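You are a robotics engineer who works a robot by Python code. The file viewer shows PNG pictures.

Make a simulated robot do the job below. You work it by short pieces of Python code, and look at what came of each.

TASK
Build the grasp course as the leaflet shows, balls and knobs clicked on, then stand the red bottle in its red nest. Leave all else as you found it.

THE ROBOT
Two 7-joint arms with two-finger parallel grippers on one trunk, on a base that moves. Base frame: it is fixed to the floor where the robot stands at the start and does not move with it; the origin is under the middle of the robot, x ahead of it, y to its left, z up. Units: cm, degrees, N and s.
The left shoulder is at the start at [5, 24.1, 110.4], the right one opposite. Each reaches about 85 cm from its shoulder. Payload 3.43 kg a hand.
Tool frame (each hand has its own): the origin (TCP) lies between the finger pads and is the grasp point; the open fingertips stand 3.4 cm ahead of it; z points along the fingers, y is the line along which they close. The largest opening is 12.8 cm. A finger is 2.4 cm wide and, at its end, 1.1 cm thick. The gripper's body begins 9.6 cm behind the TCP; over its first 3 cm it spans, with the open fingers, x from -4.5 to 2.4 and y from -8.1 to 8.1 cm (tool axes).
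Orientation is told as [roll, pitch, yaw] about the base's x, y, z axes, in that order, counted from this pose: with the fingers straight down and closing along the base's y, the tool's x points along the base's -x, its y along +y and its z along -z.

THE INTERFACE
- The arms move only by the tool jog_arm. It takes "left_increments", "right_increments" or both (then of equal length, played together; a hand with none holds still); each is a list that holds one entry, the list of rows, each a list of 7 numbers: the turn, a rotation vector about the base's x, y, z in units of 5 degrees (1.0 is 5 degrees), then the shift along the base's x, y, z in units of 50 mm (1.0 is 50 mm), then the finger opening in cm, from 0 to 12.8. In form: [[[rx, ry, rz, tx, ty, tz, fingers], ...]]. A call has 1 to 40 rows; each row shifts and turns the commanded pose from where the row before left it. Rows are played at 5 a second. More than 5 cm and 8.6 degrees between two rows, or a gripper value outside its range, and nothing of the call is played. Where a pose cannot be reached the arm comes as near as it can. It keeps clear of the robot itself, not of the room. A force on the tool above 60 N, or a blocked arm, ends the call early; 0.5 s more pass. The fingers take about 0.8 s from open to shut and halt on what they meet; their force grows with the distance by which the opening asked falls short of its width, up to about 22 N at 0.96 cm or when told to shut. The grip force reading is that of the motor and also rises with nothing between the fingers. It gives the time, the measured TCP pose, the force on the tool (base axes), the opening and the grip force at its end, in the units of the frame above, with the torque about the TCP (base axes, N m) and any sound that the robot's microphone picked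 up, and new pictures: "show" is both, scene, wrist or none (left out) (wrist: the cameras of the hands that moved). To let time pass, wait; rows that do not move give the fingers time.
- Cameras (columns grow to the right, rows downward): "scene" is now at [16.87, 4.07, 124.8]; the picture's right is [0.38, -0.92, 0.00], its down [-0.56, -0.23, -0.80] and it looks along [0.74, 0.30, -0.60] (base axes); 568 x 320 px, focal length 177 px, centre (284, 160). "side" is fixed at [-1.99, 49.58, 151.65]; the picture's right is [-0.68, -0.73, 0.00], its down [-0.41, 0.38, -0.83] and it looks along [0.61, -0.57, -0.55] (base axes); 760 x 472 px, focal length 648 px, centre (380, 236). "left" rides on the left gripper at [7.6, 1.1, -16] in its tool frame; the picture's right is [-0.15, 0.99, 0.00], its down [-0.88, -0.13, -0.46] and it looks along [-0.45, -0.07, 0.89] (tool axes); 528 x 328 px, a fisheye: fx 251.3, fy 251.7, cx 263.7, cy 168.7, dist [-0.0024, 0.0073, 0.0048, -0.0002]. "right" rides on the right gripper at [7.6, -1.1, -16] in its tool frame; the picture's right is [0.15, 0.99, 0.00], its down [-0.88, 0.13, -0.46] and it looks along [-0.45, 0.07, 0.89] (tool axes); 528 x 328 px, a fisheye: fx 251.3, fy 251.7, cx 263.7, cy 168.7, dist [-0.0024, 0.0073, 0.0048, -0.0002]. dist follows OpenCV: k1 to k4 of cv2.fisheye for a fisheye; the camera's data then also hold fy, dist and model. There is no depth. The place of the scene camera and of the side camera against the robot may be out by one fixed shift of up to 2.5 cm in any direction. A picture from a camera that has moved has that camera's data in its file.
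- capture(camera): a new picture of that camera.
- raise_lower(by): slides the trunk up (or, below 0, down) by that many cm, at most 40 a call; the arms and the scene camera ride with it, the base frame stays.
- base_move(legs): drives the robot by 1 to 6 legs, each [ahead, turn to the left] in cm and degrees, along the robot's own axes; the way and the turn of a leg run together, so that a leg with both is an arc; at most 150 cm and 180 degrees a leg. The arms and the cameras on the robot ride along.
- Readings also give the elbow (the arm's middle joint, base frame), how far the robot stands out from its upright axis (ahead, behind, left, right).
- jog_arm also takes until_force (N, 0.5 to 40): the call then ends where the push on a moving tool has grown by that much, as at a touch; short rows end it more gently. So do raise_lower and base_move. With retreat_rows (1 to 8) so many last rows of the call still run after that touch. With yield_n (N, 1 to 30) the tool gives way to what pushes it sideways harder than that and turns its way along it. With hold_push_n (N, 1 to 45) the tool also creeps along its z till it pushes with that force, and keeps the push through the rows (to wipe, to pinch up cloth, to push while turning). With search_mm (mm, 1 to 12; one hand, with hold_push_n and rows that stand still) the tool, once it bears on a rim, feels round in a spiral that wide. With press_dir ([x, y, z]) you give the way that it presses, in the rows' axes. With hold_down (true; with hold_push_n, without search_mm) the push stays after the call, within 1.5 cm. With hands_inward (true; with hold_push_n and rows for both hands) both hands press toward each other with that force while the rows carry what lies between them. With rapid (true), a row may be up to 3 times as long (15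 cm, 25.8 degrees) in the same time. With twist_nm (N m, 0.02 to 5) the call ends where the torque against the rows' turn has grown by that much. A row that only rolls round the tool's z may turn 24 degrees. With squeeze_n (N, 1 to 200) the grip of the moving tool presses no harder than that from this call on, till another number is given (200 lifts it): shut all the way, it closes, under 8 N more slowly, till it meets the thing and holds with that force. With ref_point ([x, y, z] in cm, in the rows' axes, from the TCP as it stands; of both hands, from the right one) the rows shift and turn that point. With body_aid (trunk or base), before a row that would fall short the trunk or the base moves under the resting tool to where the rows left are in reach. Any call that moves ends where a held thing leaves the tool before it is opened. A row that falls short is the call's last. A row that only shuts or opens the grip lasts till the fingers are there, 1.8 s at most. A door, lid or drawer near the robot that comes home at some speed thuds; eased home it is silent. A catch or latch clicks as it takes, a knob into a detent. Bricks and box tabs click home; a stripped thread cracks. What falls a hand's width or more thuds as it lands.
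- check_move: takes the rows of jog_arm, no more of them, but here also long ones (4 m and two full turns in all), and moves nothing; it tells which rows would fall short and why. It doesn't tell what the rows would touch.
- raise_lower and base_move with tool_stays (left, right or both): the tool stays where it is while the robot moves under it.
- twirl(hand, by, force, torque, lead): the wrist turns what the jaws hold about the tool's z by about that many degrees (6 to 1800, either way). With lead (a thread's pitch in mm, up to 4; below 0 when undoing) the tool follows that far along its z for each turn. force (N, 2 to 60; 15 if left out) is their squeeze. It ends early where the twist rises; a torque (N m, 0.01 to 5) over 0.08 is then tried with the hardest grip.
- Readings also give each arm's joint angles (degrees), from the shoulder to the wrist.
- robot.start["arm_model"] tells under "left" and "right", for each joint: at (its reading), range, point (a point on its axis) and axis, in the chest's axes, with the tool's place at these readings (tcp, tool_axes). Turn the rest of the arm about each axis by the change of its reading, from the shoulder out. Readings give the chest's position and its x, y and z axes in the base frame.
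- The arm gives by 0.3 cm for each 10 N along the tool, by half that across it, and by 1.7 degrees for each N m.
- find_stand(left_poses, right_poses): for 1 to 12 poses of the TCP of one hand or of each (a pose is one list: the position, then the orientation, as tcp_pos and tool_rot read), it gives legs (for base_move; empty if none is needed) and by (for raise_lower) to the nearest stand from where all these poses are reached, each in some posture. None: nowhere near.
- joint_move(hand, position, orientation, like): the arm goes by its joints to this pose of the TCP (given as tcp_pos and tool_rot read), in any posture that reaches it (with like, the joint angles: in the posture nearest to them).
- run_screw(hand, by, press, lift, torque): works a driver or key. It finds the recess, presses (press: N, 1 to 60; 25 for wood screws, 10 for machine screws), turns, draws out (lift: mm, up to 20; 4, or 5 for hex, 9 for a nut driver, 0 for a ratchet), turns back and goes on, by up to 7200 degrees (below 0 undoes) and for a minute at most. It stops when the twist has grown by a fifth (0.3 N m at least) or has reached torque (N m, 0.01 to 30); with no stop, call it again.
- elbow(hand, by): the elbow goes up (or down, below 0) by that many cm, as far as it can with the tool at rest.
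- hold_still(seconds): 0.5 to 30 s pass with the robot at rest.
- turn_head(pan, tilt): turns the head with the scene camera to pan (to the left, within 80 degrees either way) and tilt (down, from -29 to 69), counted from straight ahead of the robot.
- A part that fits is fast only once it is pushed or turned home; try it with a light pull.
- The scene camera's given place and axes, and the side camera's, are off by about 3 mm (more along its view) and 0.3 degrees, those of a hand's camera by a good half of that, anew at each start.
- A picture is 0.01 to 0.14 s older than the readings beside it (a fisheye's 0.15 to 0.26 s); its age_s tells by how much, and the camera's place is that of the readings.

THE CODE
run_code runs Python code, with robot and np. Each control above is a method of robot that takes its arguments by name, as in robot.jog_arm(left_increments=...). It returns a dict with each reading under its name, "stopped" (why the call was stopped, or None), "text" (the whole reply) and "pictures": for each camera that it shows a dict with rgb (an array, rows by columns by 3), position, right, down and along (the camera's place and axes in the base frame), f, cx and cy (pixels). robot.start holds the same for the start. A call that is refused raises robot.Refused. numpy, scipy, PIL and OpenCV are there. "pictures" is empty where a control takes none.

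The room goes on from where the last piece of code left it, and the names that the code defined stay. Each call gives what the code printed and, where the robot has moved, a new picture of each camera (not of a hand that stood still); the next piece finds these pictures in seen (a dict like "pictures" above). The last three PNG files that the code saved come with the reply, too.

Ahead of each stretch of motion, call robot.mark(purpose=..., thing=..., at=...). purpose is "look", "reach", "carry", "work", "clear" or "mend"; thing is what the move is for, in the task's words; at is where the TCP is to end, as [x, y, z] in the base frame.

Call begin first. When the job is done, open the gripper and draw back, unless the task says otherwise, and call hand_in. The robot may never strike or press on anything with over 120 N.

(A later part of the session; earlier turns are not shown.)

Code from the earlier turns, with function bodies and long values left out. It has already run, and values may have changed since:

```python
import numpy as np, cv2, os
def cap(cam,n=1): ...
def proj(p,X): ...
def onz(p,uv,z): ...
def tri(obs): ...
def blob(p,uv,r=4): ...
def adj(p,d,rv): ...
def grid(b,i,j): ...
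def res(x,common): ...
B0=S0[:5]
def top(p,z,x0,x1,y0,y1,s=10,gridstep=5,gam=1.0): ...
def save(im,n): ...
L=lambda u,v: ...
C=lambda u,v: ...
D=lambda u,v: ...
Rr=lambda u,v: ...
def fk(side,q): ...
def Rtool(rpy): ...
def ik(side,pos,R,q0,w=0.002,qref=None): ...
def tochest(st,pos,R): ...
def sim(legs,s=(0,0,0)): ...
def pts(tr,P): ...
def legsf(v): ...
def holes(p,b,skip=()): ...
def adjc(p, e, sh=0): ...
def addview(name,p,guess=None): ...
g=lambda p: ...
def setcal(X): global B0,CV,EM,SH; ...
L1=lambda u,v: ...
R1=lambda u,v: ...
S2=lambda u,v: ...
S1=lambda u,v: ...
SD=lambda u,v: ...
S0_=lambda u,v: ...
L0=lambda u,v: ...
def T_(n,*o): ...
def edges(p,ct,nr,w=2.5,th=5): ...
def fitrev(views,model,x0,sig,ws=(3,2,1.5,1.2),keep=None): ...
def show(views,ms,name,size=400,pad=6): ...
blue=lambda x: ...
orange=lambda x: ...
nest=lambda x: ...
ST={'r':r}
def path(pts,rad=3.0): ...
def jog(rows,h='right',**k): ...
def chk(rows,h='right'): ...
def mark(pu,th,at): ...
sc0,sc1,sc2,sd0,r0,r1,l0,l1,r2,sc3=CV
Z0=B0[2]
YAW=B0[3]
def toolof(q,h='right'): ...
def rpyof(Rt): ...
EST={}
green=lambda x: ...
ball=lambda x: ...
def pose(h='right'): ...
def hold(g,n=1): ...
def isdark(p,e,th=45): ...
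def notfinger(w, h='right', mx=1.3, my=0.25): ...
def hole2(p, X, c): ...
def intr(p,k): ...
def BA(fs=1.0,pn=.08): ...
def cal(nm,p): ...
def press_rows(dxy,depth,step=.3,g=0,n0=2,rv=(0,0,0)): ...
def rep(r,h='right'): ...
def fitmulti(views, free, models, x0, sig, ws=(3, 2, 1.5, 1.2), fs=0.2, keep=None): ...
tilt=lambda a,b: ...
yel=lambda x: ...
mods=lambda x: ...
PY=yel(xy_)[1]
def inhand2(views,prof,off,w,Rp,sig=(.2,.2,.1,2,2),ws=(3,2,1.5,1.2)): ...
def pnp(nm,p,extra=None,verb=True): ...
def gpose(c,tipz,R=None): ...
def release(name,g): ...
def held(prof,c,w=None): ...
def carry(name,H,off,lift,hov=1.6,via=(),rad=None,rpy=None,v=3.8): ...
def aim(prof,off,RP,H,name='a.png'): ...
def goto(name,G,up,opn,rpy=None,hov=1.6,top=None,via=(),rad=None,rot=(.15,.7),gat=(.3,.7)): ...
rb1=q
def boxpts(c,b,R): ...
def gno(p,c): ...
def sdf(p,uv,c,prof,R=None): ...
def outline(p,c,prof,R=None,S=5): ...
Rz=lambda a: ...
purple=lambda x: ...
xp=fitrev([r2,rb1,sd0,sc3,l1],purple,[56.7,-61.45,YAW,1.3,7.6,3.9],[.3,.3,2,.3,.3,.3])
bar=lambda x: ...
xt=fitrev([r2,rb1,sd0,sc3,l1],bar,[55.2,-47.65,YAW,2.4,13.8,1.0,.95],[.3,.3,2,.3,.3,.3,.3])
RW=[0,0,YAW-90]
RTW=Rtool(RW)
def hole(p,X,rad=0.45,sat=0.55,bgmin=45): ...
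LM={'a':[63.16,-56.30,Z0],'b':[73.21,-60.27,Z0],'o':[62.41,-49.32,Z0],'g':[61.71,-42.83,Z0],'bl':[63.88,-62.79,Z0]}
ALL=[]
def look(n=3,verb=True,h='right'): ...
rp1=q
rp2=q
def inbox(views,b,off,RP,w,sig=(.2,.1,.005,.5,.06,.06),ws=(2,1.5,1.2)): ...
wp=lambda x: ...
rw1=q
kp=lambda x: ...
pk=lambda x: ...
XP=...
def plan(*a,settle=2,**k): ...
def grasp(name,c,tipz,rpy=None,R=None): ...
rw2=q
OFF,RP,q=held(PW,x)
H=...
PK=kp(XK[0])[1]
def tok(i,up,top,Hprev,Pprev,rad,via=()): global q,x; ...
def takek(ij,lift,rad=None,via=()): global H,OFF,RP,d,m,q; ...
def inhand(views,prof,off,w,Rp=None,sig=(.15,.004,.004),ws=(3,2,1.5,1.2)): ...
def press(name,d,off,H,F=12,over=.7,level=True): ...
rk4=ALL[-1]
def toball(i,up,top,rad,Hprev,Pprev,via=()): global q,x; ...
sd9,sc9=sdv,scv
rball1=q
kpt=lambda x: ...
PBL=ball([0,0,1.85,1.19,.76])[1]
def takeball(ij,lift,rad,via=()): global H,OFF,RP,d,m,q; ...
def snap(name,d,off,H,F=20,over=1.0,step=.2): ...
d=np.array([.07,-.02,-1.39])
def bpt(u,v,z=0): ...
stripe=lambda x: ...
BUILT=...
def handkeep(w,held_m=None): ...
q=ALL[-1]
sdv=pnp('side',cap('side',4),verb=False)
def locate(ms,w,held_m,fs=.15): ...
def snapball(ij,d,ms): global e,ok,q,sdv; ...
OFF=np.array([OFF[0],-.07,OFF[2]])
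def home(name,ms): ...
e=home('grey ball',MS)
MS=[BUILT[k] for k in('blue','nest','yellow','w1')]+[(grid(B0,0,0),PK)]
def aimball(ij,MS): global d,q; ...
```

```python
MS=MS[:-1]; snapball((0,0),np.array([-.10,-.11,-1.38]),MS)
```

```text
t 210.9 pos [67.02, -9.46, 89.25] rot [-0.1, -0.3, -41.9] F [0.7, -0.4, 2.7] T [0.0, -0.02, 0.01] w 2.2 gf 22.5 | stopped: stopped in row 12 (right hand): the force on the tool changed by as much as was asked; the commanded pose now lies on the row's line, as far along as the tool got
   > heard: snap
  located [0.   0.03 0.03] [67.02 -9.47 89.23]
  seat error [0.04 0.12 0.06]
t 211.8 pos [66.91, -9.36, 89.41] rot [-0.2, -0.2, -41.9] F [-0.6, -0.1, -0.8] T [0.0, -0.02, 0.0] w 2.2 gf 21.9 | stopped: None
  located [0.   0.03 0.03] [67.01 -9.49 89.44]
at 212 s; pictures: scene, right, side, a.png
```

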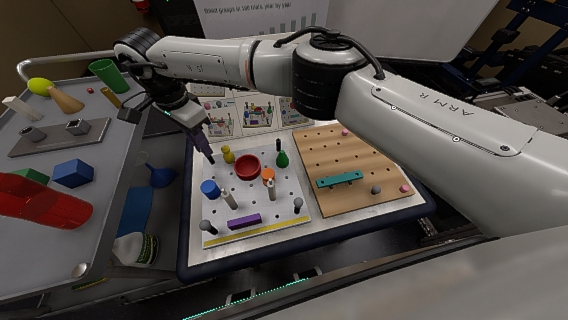

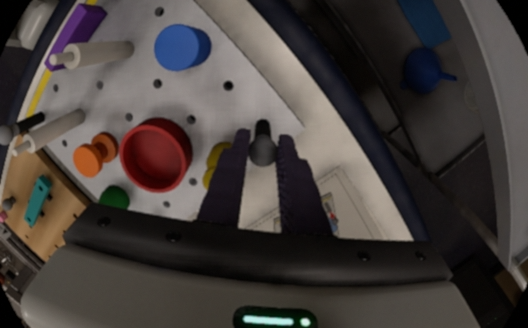

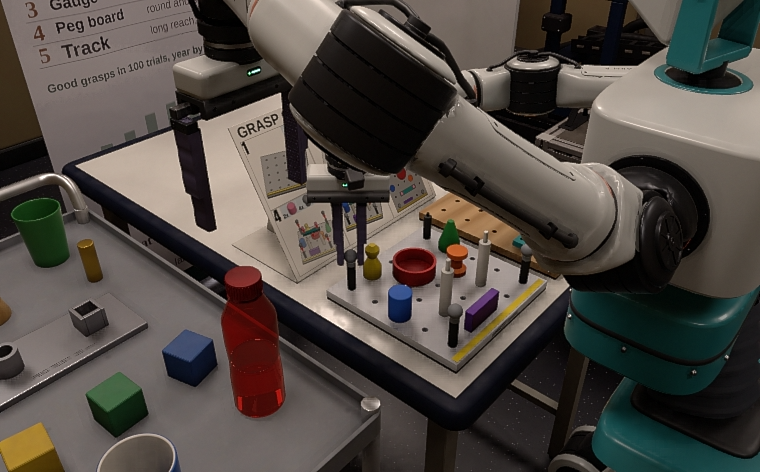

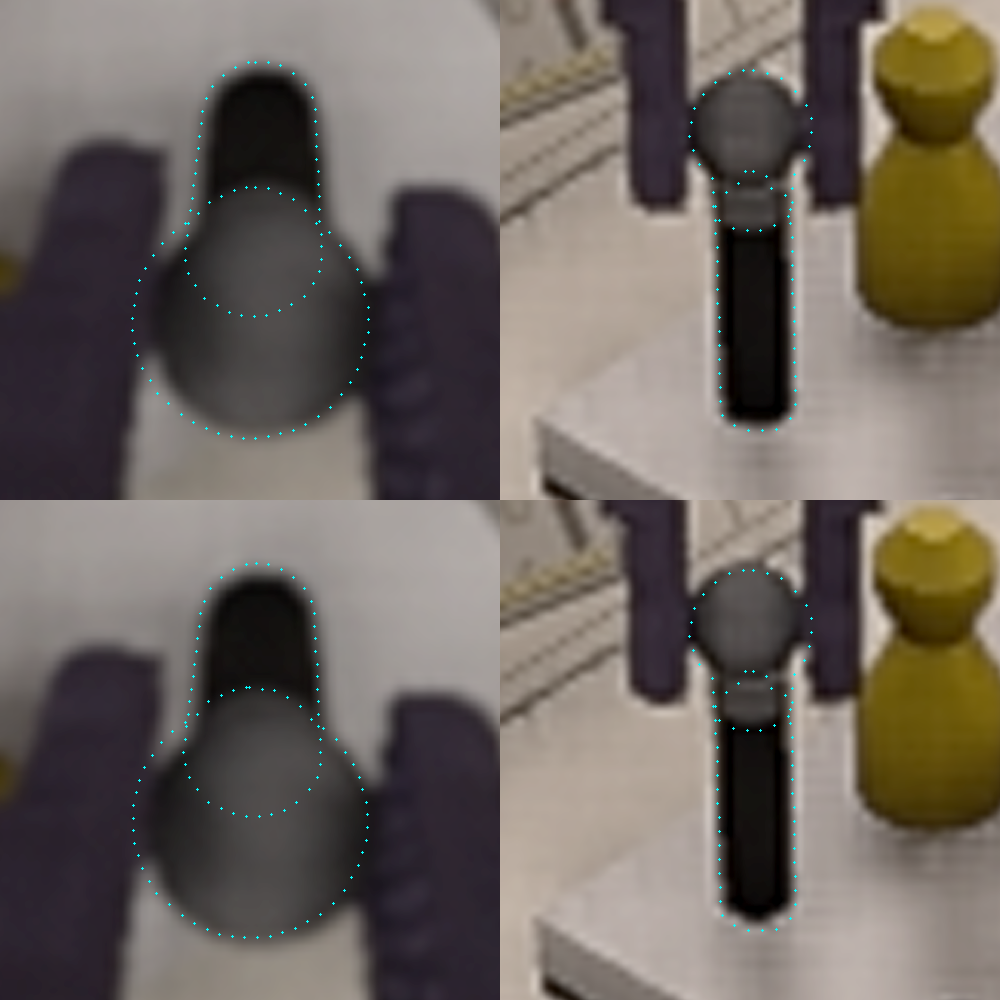

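```python
e=home('grey ball',MS)
if abs(e[2])<.2:
    release('grey ball',3.6)
    toball(3,5.5,10.5,[2.5,5],None,[(H,PBL),(grid(B0,0,0),PK)])
```

```text
t 213.4 pos [66.94, -9.39, 89.24] rot [-0.1, -0.2, -41.9] F [0.5, 0.0, 1.5] T [0.0, 0.03, 0.0] w 2.2 gf 21.8 | stopped: stopped in row 5 (right hand): the force on the tool changed by as much as was asked; the commanded pose now lies on the row's line, as far along as the tool got
  located [0.01 0.04 0.04] [66.97 -9.48 89.25]
seat error [-0.01  0.11  0.08]
t 214.1 pos [66.94, -9.39, 89.24] rot [-0.1, -0.2, -41.9] F [0.0, -0.1, 0.5] T [-0.01, 0.03, 0.02] w 3.6 gf 0.1 | stopped: None
t 218.6 pos [50.15, -56.51, 85.65] rot [-0.1, 0.1, -42.2] F [0.3, -0.2, -0.1] T [0.02, -0.02, 0.01] w 3.6 gf 0.0 | stopped: None
  pnp right 6 [-0.06 -0.17  0.01 -0.   -0.04  0.01] rms 0.07
  tool [ 50.18 -56.66  85.54] [ -0.09  -0.13 -42.26] tray marks 4
[ 50.28 -56.51] [ 50.29 -56.52]
  pnp side 3 [ 0.    0.    0.01  0.   -0.01  0.  ] rms 0.25
  pnp scene 7 [ 0.01 -0.04  0.01 -0.02 -0.01 -0.03] rms 0.05
at 219 s; pictures: scene, right, side, b.png
```

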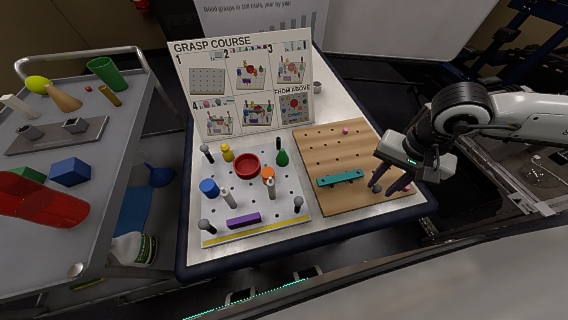

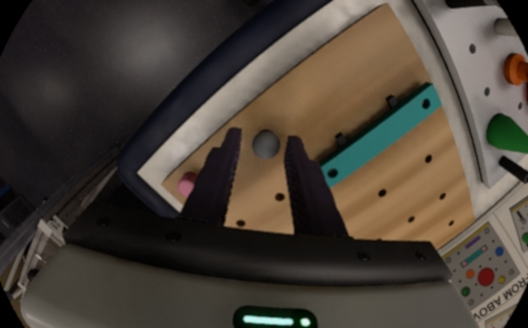

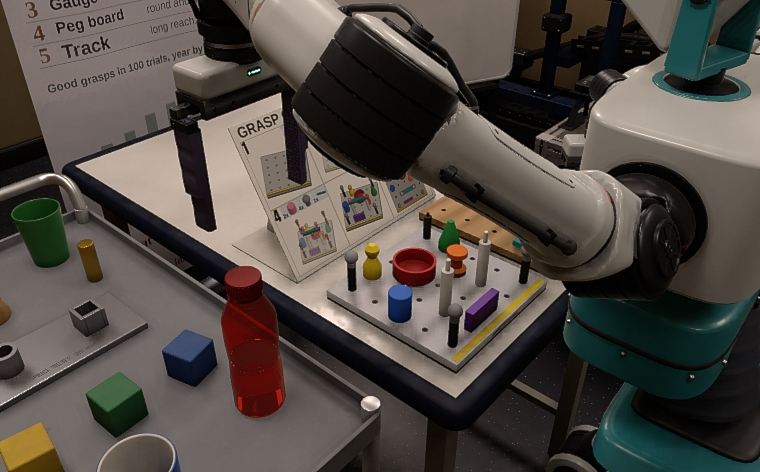

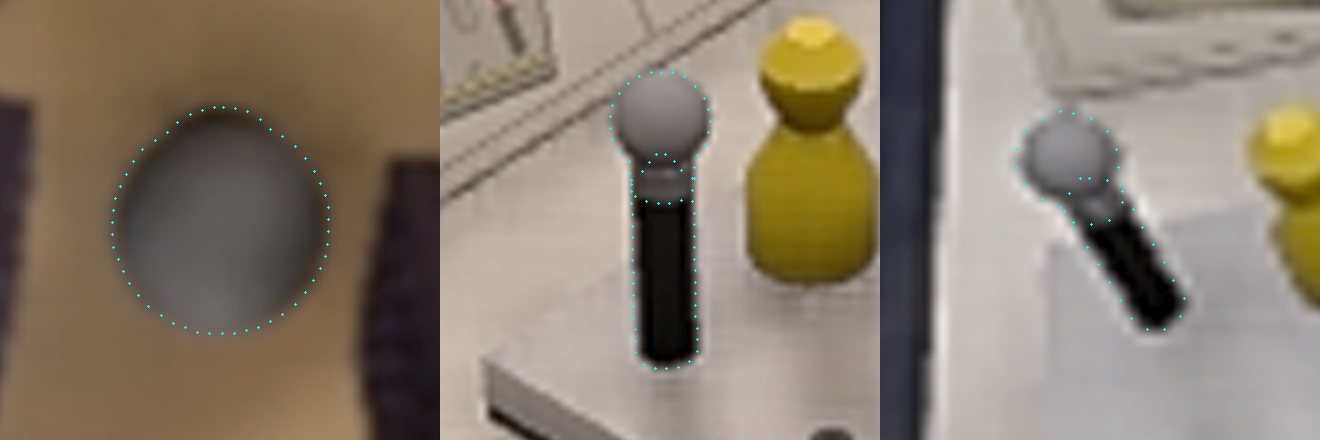

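```python
rball4=q
takeball((0,4),9.5,[6,2.4])
MS=[BUILT[k] for k in('green','nest','orange','w2')]+[(grid(B0,0,4),PK)]
aimball((0,4),MS)
```

```text
t 220.1 pos [50.44, -56.22, 84.18] rot [0.3, 0.3, -42.2] F [-0.1, -0.8, -0.1] T [0.0, 0.01, -0.01] w 2.21 gf 21.7 | stopped: None
  pnp right 7 [-0.07 -0.23 -0.01 -0.02  0.02 -0.01] rms 0.11
  tool [ 50.37 -56.53  84.15] [  0.22   0.24 -42.22] tray marks 5
  in tool [ 0.05 -0.09  4.08  0.  ] base [ 50.27 -56.54  80.07]
t 223.6 pos [69.39, -30.77, 90.47] rot [-0.3, 0.1, -41.9] F [0.5, 0.2, -0.1] T [-0.01, -0.05, -0.01] w 2.21 gf 20.9 | stopped: None
  pnp right 7 [-0.05 -0.04  0.06  0.04  0.05 -0.04] rms 0.13
  tool [ 69.53 -30.93  90.53] [ -0.2   -0.01 -41.72] tray marks 4
  in tool [ 0.07 -0.1   4.08  0.01] base [ 69.4  -30.97  86.45]
  to go [-0.1  -0.23 -1.36] axis [0.09 0.49]
  located [ 0.   -0.03 -0.11] [ 69.54 -30.96  90.42]
to go [-0.12 -0.22 -1.25]
in tool [ 0.07 -0.04  4.   -0.05  0.06] base [ 69.45 -30.96  86.42] axis [0.15 0.54]
side says to go [-0.15 -0.25 -1.33]
at 224 s; pictures: scene, right, side, a.png, b.png
```

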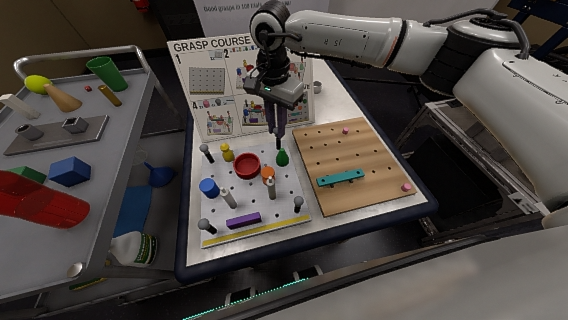

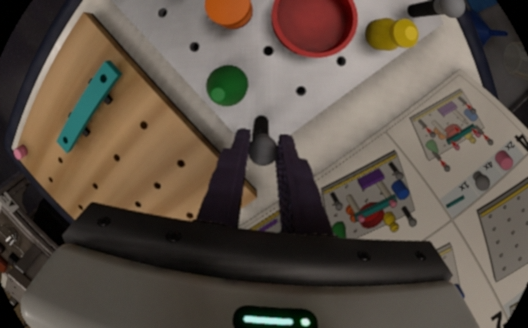

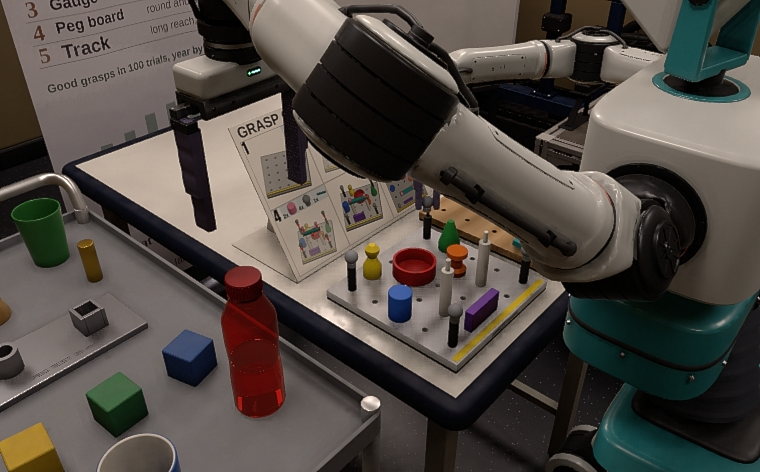

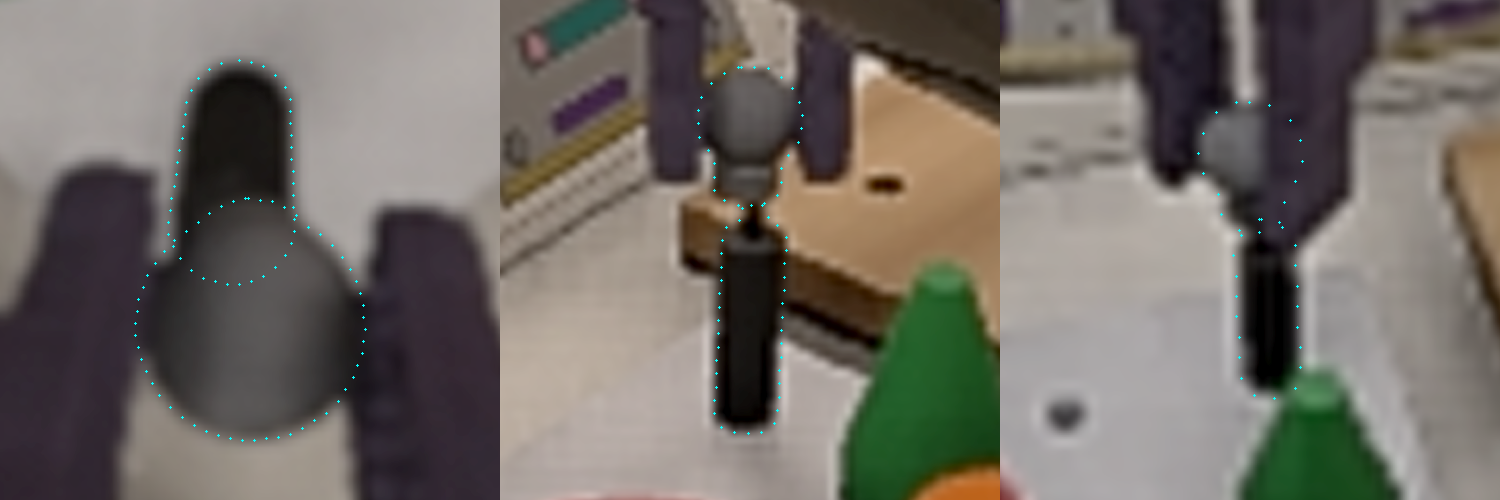

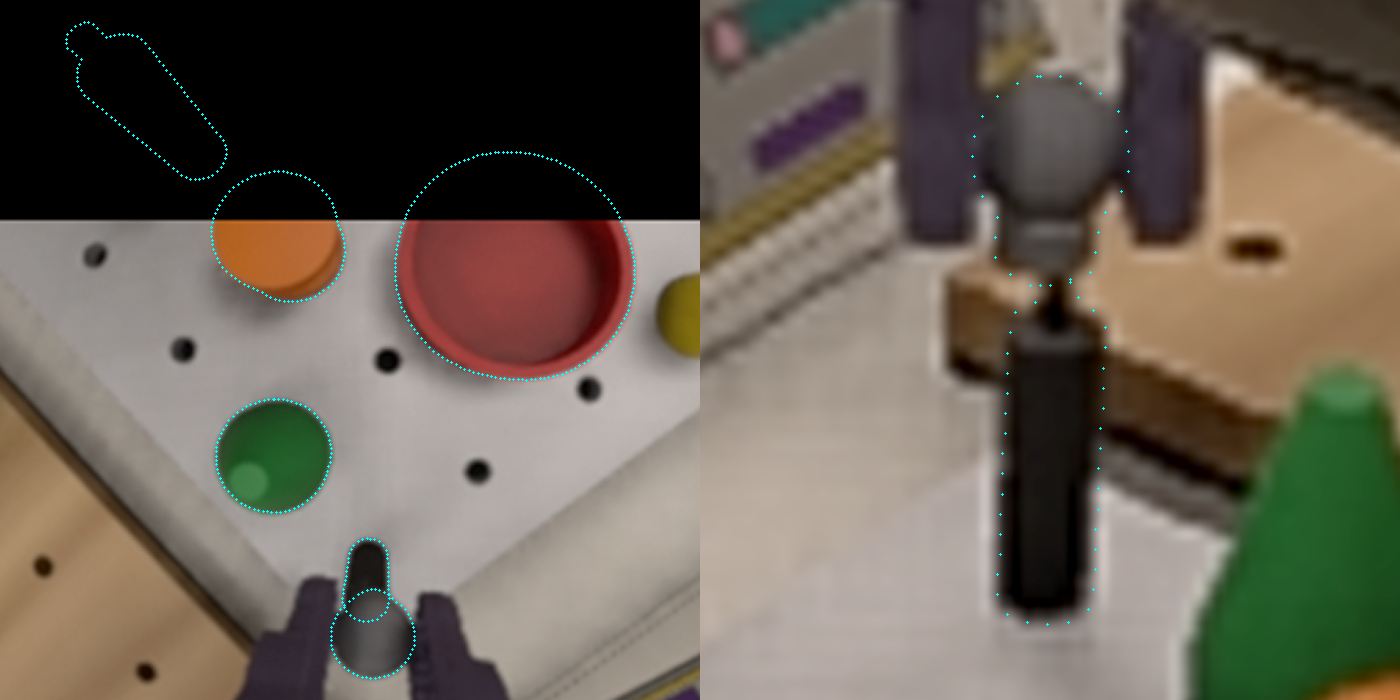

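```python
MS=MS[:-2]; snapball((0,4),np.array([-.09,-.22,-1.33]),MS)
```

```text
t 226.4 pos [69.49, -30.99, 89.21] rot [0.1, -0.1, -41.7] F [-1.7, -0.9, 19.2] T [-0.03, 0.08, -0.02] w 2.21 gf 22.1 | stopped: None
   > heard: snap
  located [ 0.   -0.03 -0.11] [ 69.48 -31.21  89.09]
  seat error [ 0.08 -0.01 -0.08]
t 227.5 pos [69.47, -30.98, 89.21] rot [0.2, -0.1, -41.7] F [0.3, -1.0, 10.8] T [-0.01, -0.02, 0.01] w 2.21 gf 22.0 | stopped: None
  located [ 0.   -0.03 -0.11] [ 69.5  -31.19  89.1 ]
at 227 s; pictures: scene, right, side, a.png
```

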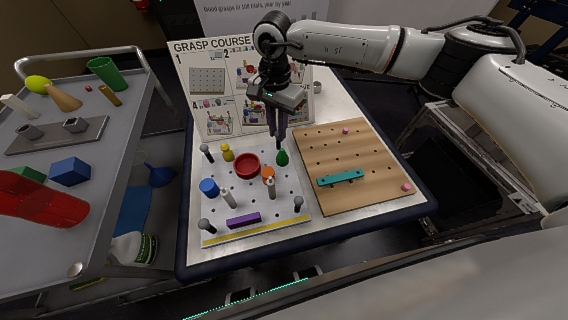

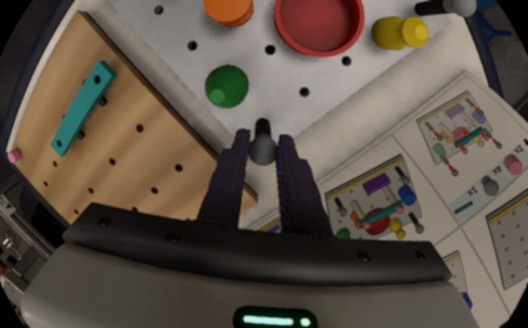

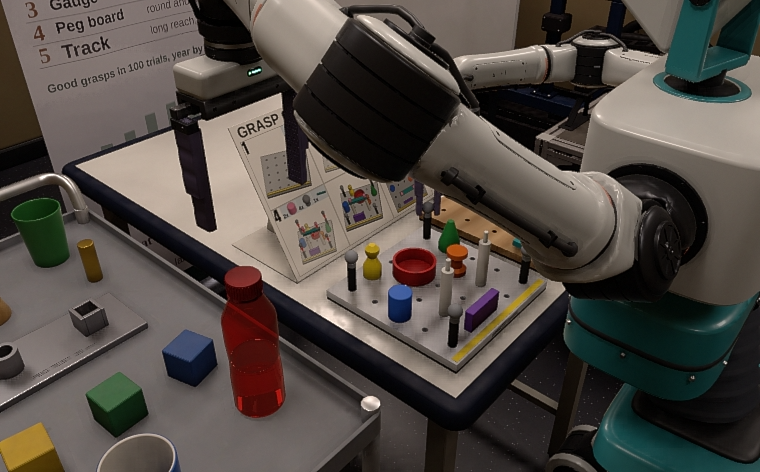

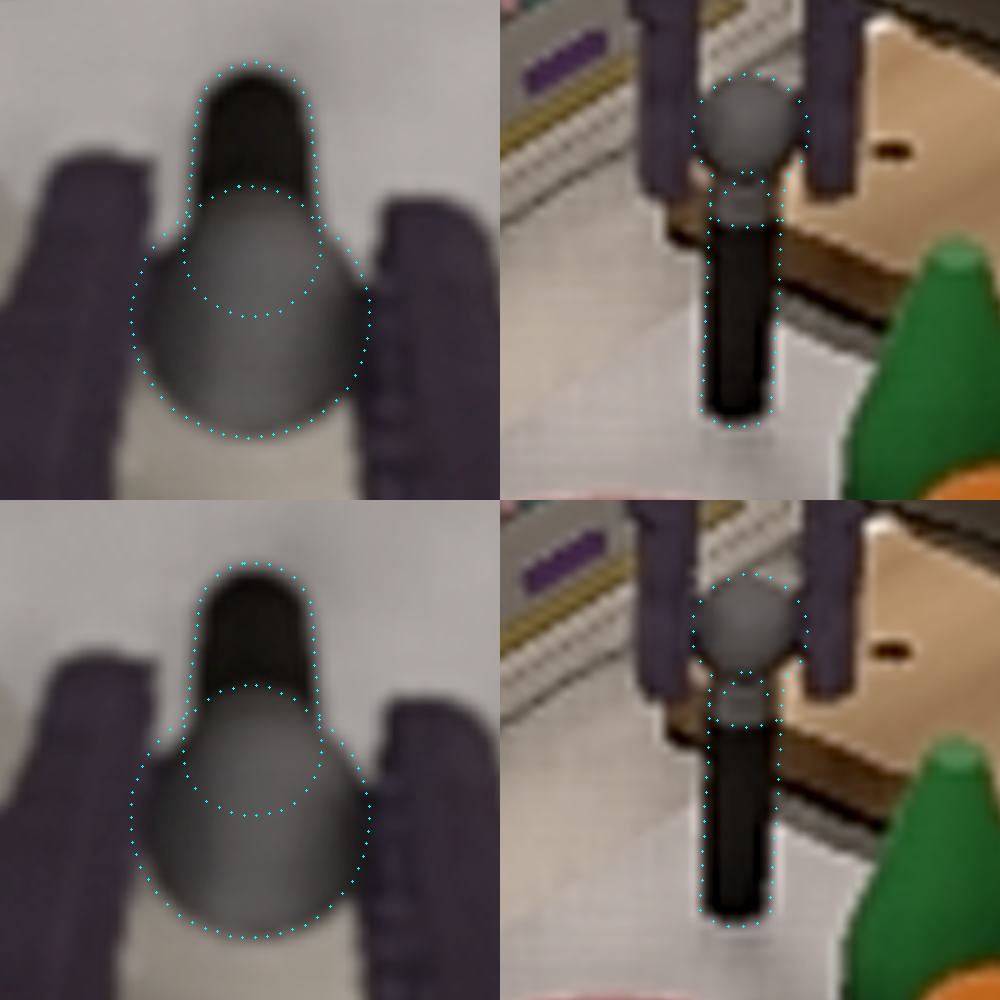

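```python
mark('work','grey ball',EST['right'][0]+[0,0,.3]); jog([[0,0,0,0,0,.26/5,0]]*3+hold(0,2))
q=locate(MS,2.2,lambda tcp,Rt:(tcp+Rt@OFF,PBL)); sdv=pnp('side',cap('side',4),verb=False); show([q,sdv],[(H,PBL),(grid(B0,0,4),PK)],'a.png',500,8)
```

```text
t 228.5 pos [69.43, -31.12, 89.34] rot [0.0, 0.3, -41.7] F [0.1, 2.6, -0.5] T [0.14, -0.04, 0.01] w 2.21 gf 22.1 | stopped: None
  located [ 0.   -0.04 -0.14] [ 69.45 -31.25  89.17]
at 229 s; pictures: scene, side, a.png
```

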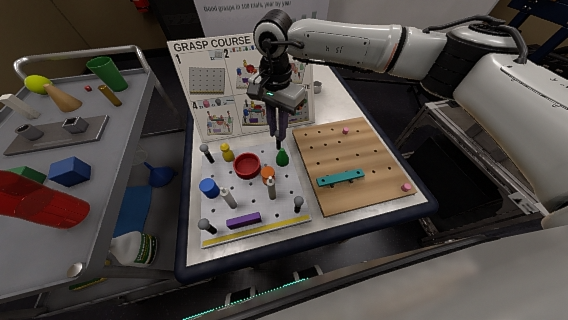

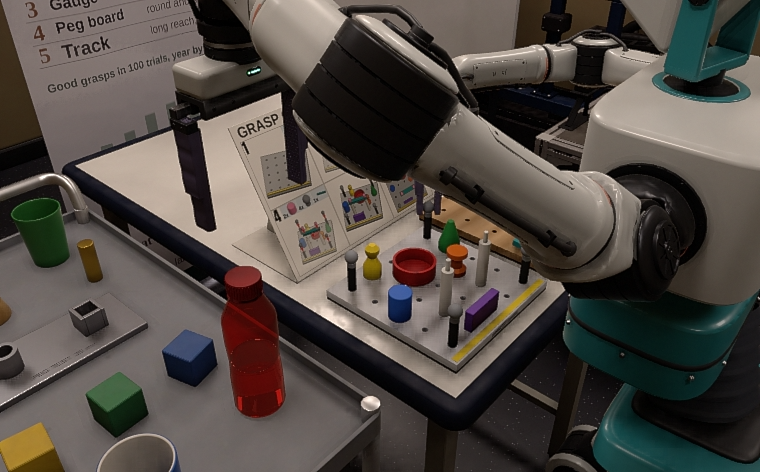

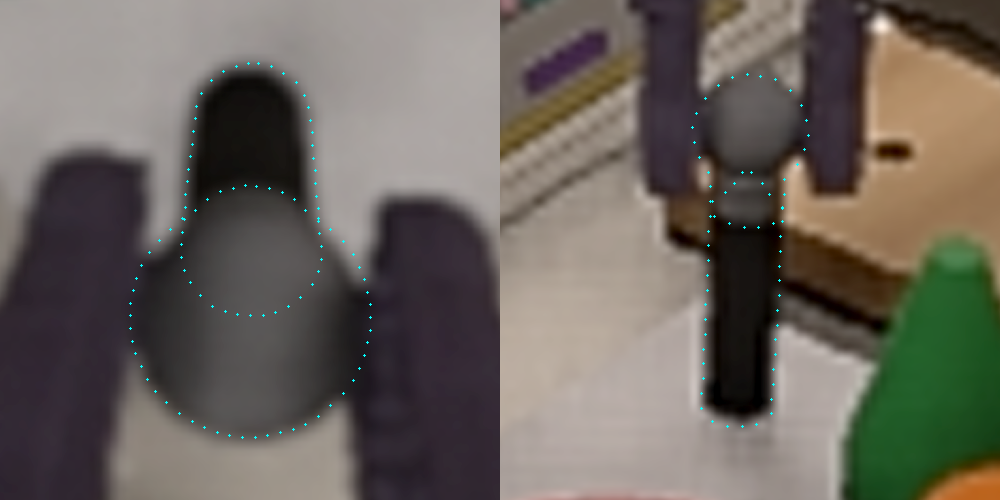

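```python
mark('work','grey ball',EST['right'][0]-[0,0,.1]); jog(press_rows([0,0.03],.8,step=.2),until_force=6)
q=locate(MS,2.2,lambda tcp,Rt:(tcp+Rt@OFF,PBL)); tcp,Rt=EST['right']; e=tcp+Rt@OFF-H; print('seat error',e)
xt=fitrev([r2,rb1,rball4,rk4,sd0,sc9],bar,xt,[.2,.2,1,.2,.2,.2,.2],ws=(2,1.5,1.2)); print(xt)
if abs(e[2])<.2:
    release('grey ball',3.7)
    goto('teal bar',gpose(xt,.55,RTW),4.5,4.0,rpy=RW,top=Z0+8+3.4,hov=1.7,rad=[1.8,4],rot=(.2,.8))
    q=look(); x=fitrev([q],bar,xt,[.3,.3,1,.05,.001,.001,.001],keep=handkeep(4.0)); print(x,xt)
    sdv=pnp('side',cap('side',3)); scv=pnp('scene',cap('scene',3))
    save(np.hstack([show([q],bar(x),None,440,14),show([sdv,scv],[(H,PBL),(grid(B0,0,4),PK)],None,440,10)]),'b.png')
```

```text
t 229.8 pos [69.46, -31.11, 89.22] rot [0.0, 0.1, -41.8] F [0.7, 0.4, 0.6] T [0.07, -0.03, 0.01] w 2.21 gf 22.1 | stopped: stopped in row 4 (right hand): the force on the tool changed by as much as was asked; the commanded pose now lies on the row's line, as far along as the tool got
  located [ 0.01 -0.03 -0.1 ] [ 69.47 -31.21  89.12]
seat error [ 0.05 -0.02 -0.05]
[ 55.17 -47.58   6.27   2.4   14.02   1.07   0.88]
t 230.7 pos [69.45, -31.15, 89.21] rot [-0.1, 0.2, -41.8] F [0.5, 0.1, 0.1] T [0.01, 0.01, 0.01] w 3.69 gf 0.1 | stopped: None
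t 233.7 pos [55.07, -47.5, 85.81] rot [-0.2, 0.2, -83.8] F [0.0, -0.2, 0.2] T [0.03, -0.01, -0.02] w 3.97 gf 0.1 | stopped: None
  pnp right 5 [-0.07 -0.26  0.02 -0.03  0.05  0.03] rms 0.12
  tool [ 55.02 -47.75  85.73] [ -0.21   0.04 -83.82] tray marks 7
[ 55.17 -47.59   6.26   2.39  14.02   1.07   0.88] [ 55.17 -47.58   6.27   2.4   14.02   1.07   0.88]
  pnp side 3 [ 0.   -0.    0.    0.   -0.01 -0.01] rms 0.05
  pnp scene 6 [ 0.   -0.04  0.03 -0.03 -0.01 -0.02] rms 0.07
at 234 s; pictures: scene, right, side, b.png
```

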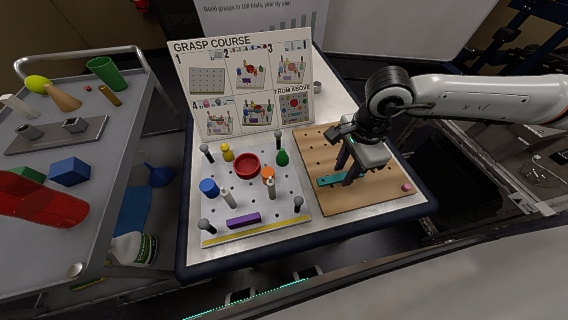

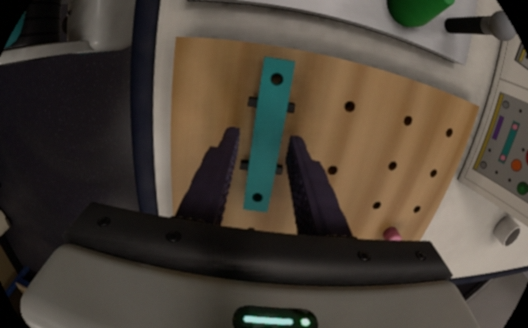

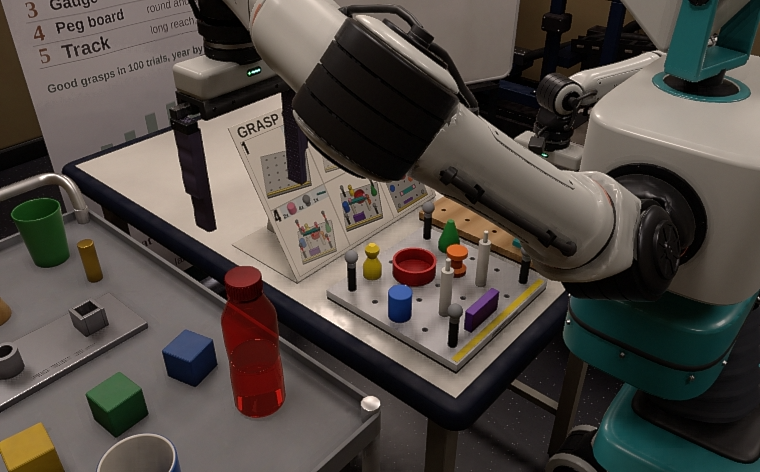

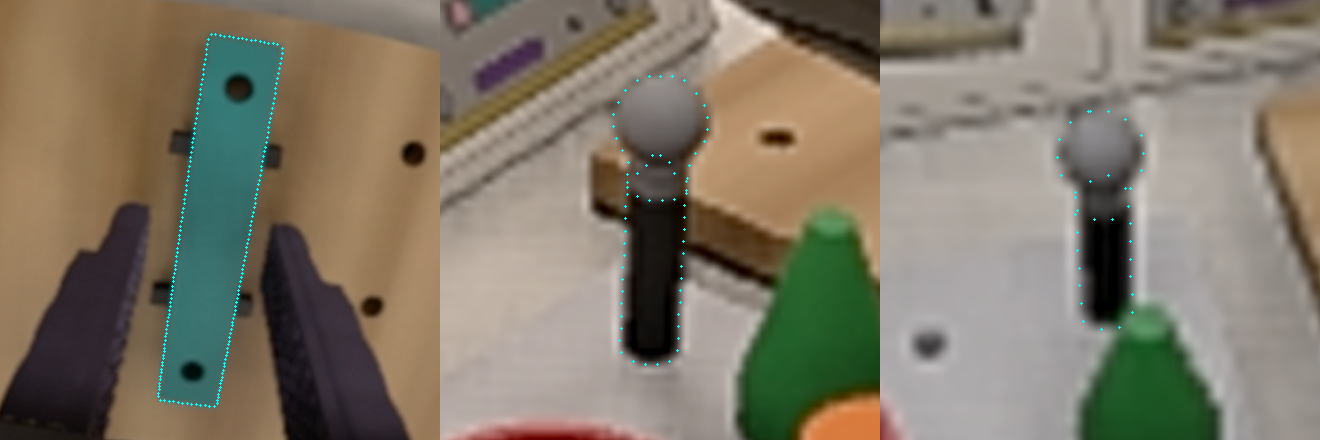

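```python
sd10,sc10=sdv,scv
wpt=lambda x:(np.array([x[0],x[1],Z0]),[(0,x[4]),(9.02,x[4]),(9.02,.39),(x[5],.39)],tilt(x[2],x[3]))
hv=[p for p in ALL if abs(p['position'][0]-61.4)<1 and abs(p['position'][1]+5.2)<1.5][:1]
PIN={}
for ij in((3,1),(3,3)):
    g_=grid(B0,*ij); xk=fitrev([sd10,sc10,rball1]+hv,wpt,[g_[0],g_[1],0,0,1,11.1],[.05,.05,1,1,.03,.1],ws=(1.5,1.2,1)); mm=wpt(xk); PIN[ij]=mm[0]+mm[2]@[0,0,11.1]; print(ij,len(hv),xk-np.r_[g_[:2],0,0,0,0],'tip offset',PIN[ij]-g_)
grasp('teal bar',x,.55,RW,RTW)
q=look(); tcp,Rt=EST['right']; rbar=q
def barholes(q,guess):
    tcp,Rt=EST['right']; out=[]
    for g_ in guess:
        X_=tcp+Rt@g_; c=hole(q,X_,sat=.3,bgmin=25); h2=hole2(q,X_,c if c is not None else proj(q,X_)[0]); a=Rt.T@(h2[0]-tcp); print('  bar hole in tool',a,'r',round(h2[1],3),None if c is None else Rt.T@(onz(q,c,X_[2])[0]-tcp)); out.append(a)
    return out
BH=barholes(q,[Rt.T@(np.r_[xt[:2],Z0+1.95]+Rz(xt[2])@[0,s_*5.41,0]-tcp) for s_ in(1,-1)])
OFF=(BH[0]+BH[1])/2+[0,0,1.07]; print(OFF,np.linalg.norm(BH[0]-BH[1]),np.degrees(np.arctan2(*(BH[0]-BH[1])[[1,0]])))
if 2.1<ST['r']['right_gripper_width']<2.6:
    H=grid(B0,3,2)+[0,0,9.02]; carry('teal bar',H,OFF,12.8,hov=2.7,rpy=RW,rad=[6.5,1.5])
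    q=look(); sdv=pnp('side',cap('side',4),verb=False); scv=pnp('scene',cap('scene',3),verb=False); tcp,Rt=EST['right']
    for b_,ij in zip(BH,((3,1),(3,3))): print('to go',PIN[ij]-(tcp+Rt@(b_+[0,0,1.07])),grid(B0,*ij)-(tcp+Rt@(b_+[0,0,1.07])))
    PT=dict(lx=2.39,ly=14.02,z0=0,z1=1.07); mb=(tcp+Rt@OFF,PT,Rt@RTW.T@Rz(YAW))
    show([q,sdv],[mb,BUILT['w1'],BUILT['w2']],'a.png',750,8)
```

```text
(3, 1) 1 [ 0.05  0.02  0.08 -0.22  0.98 11.08] tip offset [ 0.01  0.   11.1 ]
(3, 3) 1 [-0.01  0.04  0.11  0.03  0.97 11.09] tip offset [-0.01  0.02 11.1 ]
t 235.3 pos [55.25, -47.31, 84.08] rot [0.2, 0.1, -83.8] F [0.6, 0.7, -0.9] T [0.01, 0.04, -0.01] w 2.31 gf 22.3 | stopped: None
  pnp right 6 [-0.04 -0.19 -0.05 -0.    0.03 -0.13] rms 0.1
  tool [ 55.2  -47.6   84.09] [  0.22  -0.06 -83.77] tray marks 8
  bar hole in tool [ 5.41 -0.06  2.06] r 0.473 [ 5.42 -0.06  2.06]
  bar hole in tool [-5.45 -0.06  2.07] r 0.452 [-5.45 -0.05  2.07]
[-0.02 -0.06  3.13] 10.866625885705751 -0.01840664251861133
t 238.6 pos [52.13, -21.87, 95.02] rot [0.3, 0.1, -83.8] F [-0.5, -1.0, -0.5] T [0.0, -0.01, 0.0] w 2.31 gf 22.4 | stopped: None
  pnp right 5 [-0.06 -0.23  0.05 -0.01 -0.02 -0.15] rms 0.12
  tool [ 52.03 -22.07  94.91] [  0.27  -0.08 -83.88] tray marks 0
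to go [ 0.01 -0.12 -0.6 ] [ -0.01  -0.13 -11.7 ]
to go [ 0.   -0.06 -0.61] [  0.01  -0.08 -11.71]
at 239 s; pictures: scene, right, side, a.png
```

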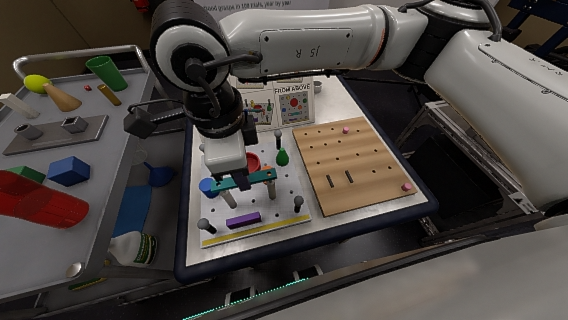

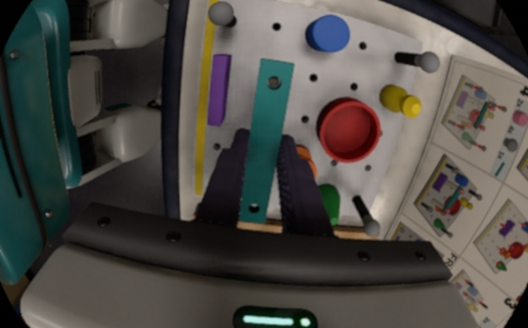

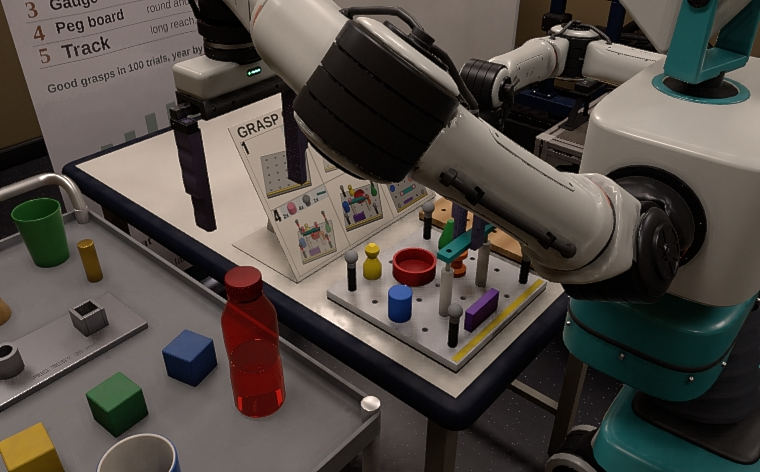

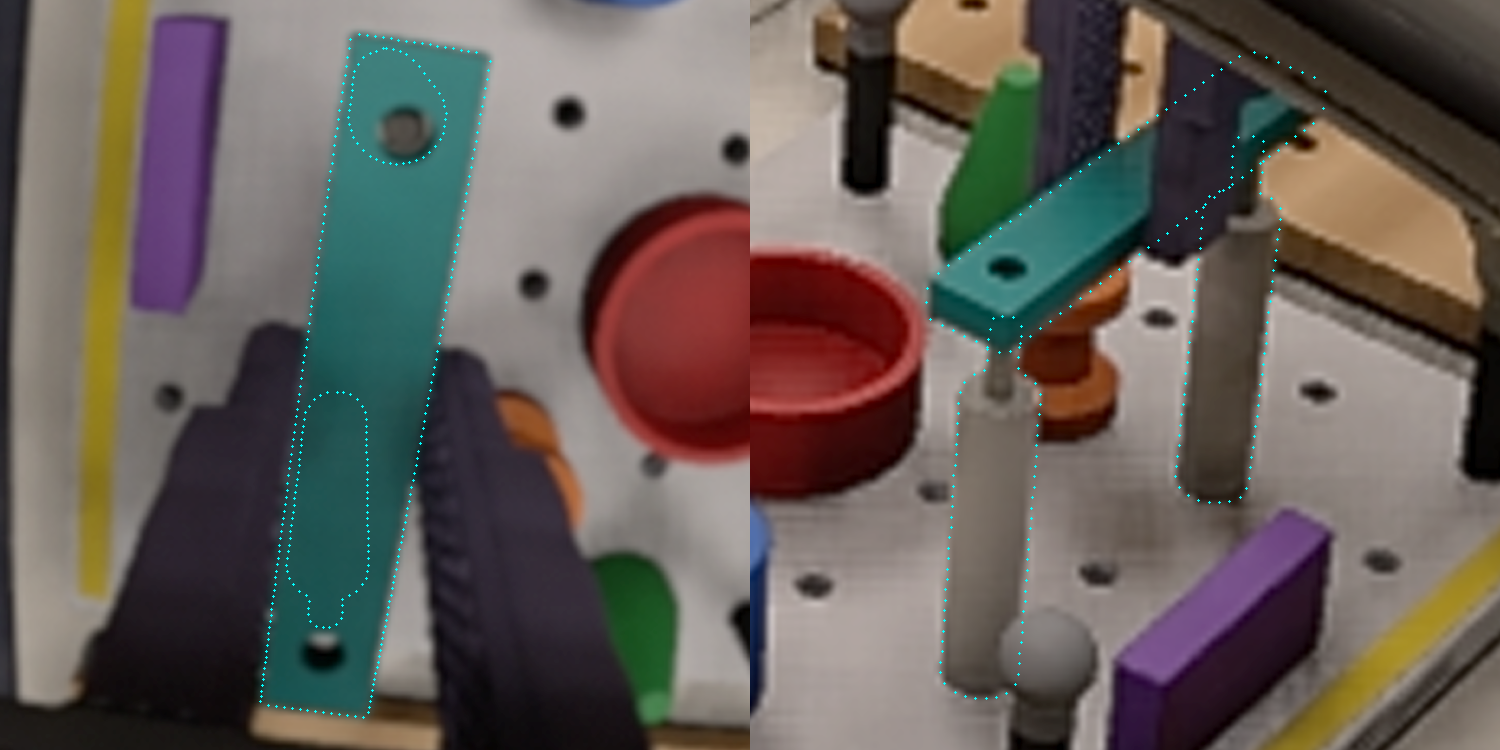

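```python
d=np.array([0.005,-.09,-2.69]); mark('work','teal bar',EST['right'][0]+d)
r=jog(press_rows(d[:2],2.69+.7,step=.25),until_force=8)
q=look(); tcp,Rt=EST['right']; print('seat error',tcp+Rt@OFF-H)
sdv=pnp('side',cap('side',4),verb=False); BUILT['bar']=(H,PT,Rz(YAW))
show([q,sdv],[BUILT['bar'],BUILT['w1'],BUILT['w2']],'a.png',750,8)
```

```text
t 241.9 pos [52.12, -21.96, 92.33] rot [0.2, 0.1, -83.8] F [-0.3, 0.1, -0.2] T [0.1, -0.04, -0.03] w 2.31 gf 22.1 | stopped: stopped in row 14 (right hand): the force on the tool changed by as much as was asked; the commanded pose now lies on the row's line, as far along as the tool got
  pnp right 5 [-0.06 -0.04  0.05 -0.01 -0.01 -0.09] rms 0.05
  tool [ 52.09 -22.1   92.3 ] [  0.18  -0.1  -83.87] tray marks 0
seat error [0.06 0.07 0.07]
at 242 s; pictures: scene, right, side, a.png
```

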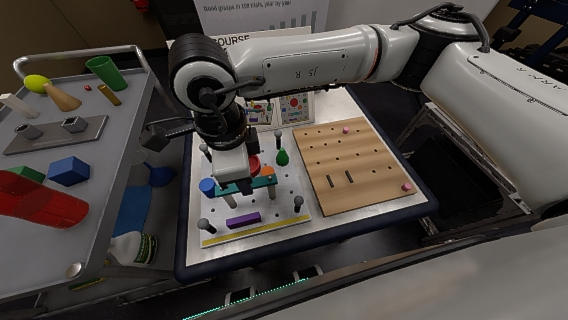

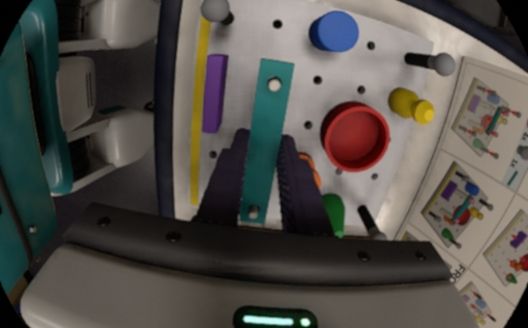

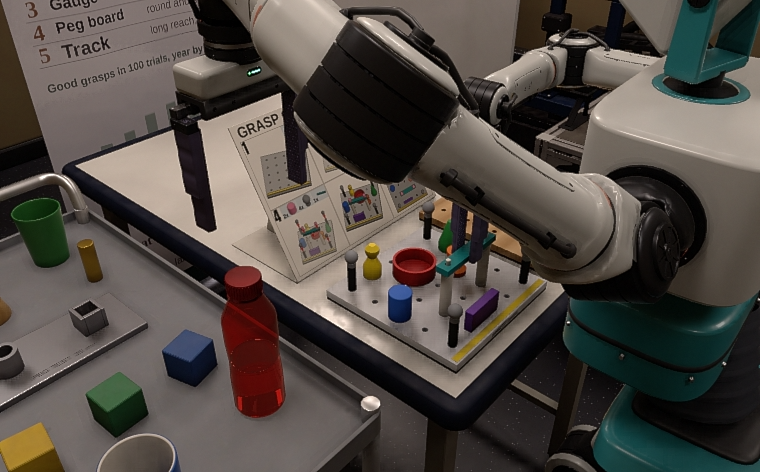

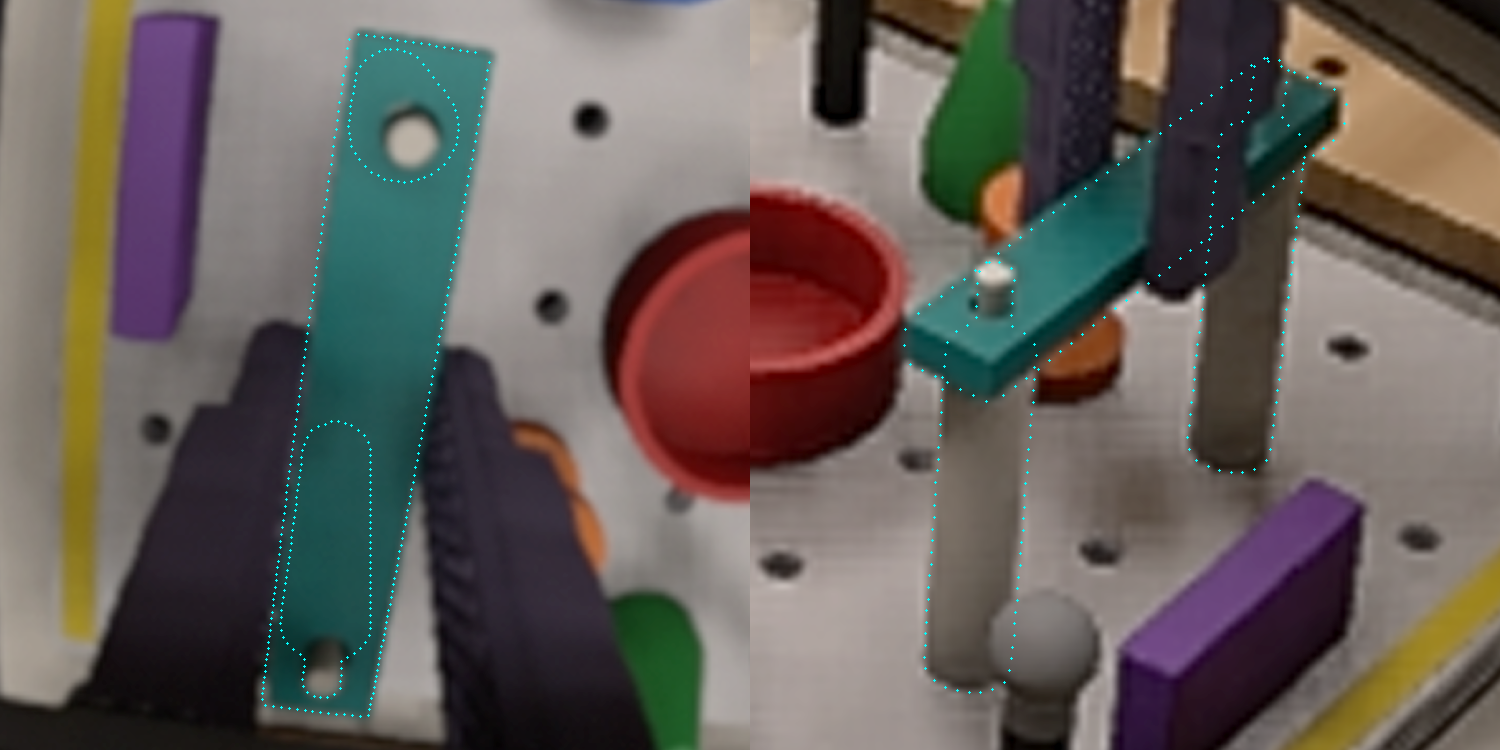

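```python
XP=[fitrev([rp1,rp2,sc10,sd0],pk,XP[0],[.1,.1,.1,.3],ws=(2,1.5,1.2)),fitrev([rp1,rw1,rw2,sc10],pk,XP[1],[.1,.1,.1,.3],ws=(2,1.5,1.2))]; print(np.array(XP))
LM['p1']=np.r_[xp[:2],Z0]+Rz(YAW)@[0,2.705,0]; LM['p2']=np.r_[xp[:2],Z0]-Rz(YAW)@[0,2.705,0]
def topink(i,up,top,rad,prev):
    global x,q
    goto('pink knob',gpose(XP[i],.4,RTW),up,3.4,rpy=RW,top=Z0+top+3.4,hov=1.5,rad=rad)
    q=look(); x=fitrev([q],pk,XP[i],[.3,.3,.03,.001],keep=notfinger(3.4),ws=(3,2,1.5,1.2)); print(x,XP[i])
    sdv=pnp('side',cap('side',3)); scv=pnp('scene',cap('scene',3))
    save(np.hstack([show([q],pk(x),None,440,14),show([sdv,scv],prev,None,440,10)]),'b.png')
release('teal bar',3.6)
topink(0,5,11,[2,6],[BUILT['bar'],BUILT['w1'],BUILT['w2']])
```

```text
[[ 49.83 -65.19   0.93   1.7 ]
 [ 73.23 -55.47   0.9    1.86]]
t 243.0 pos [52.13, -21.96, 92.33] rot [0.2, 0.1, -83.8] F [0.1, -0.2, 0.2] T [0.02, 0.01, -0.02] w 3.62 gf 0.0 | stopped: None
t 247.3 pos [49.84, -65.07, 85.24] rot [-0.2, 0.1, -83.6] F [0.7, 0.3, 0.7] T [-0.02, 0.04, 0.01] w 3.39 gf 0.1 | stopped: None
  pnp right 8 [-0.24 -0.28 -0.14 -0.04 -0.53 -0.1 ] rms 0.16
  tool [ 49.71 -65.36  85.19] [  0.28  -0.08 -83.79] tray marks 8
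[ 49.78 -65.16   0.82   1.7 ] [ 49.83 -65.19   0.93   1.7 ]
  pnp side 4 [ 0.    0.01 -0.   -0.    0.01  0.03] rms 0.41
  pnp scene 6 [ 0.01 -0.03  0.03 -0.02 -0.01 -0.03] rms 0.1
at 247 s; pictures: scene, right, side, b.png
```

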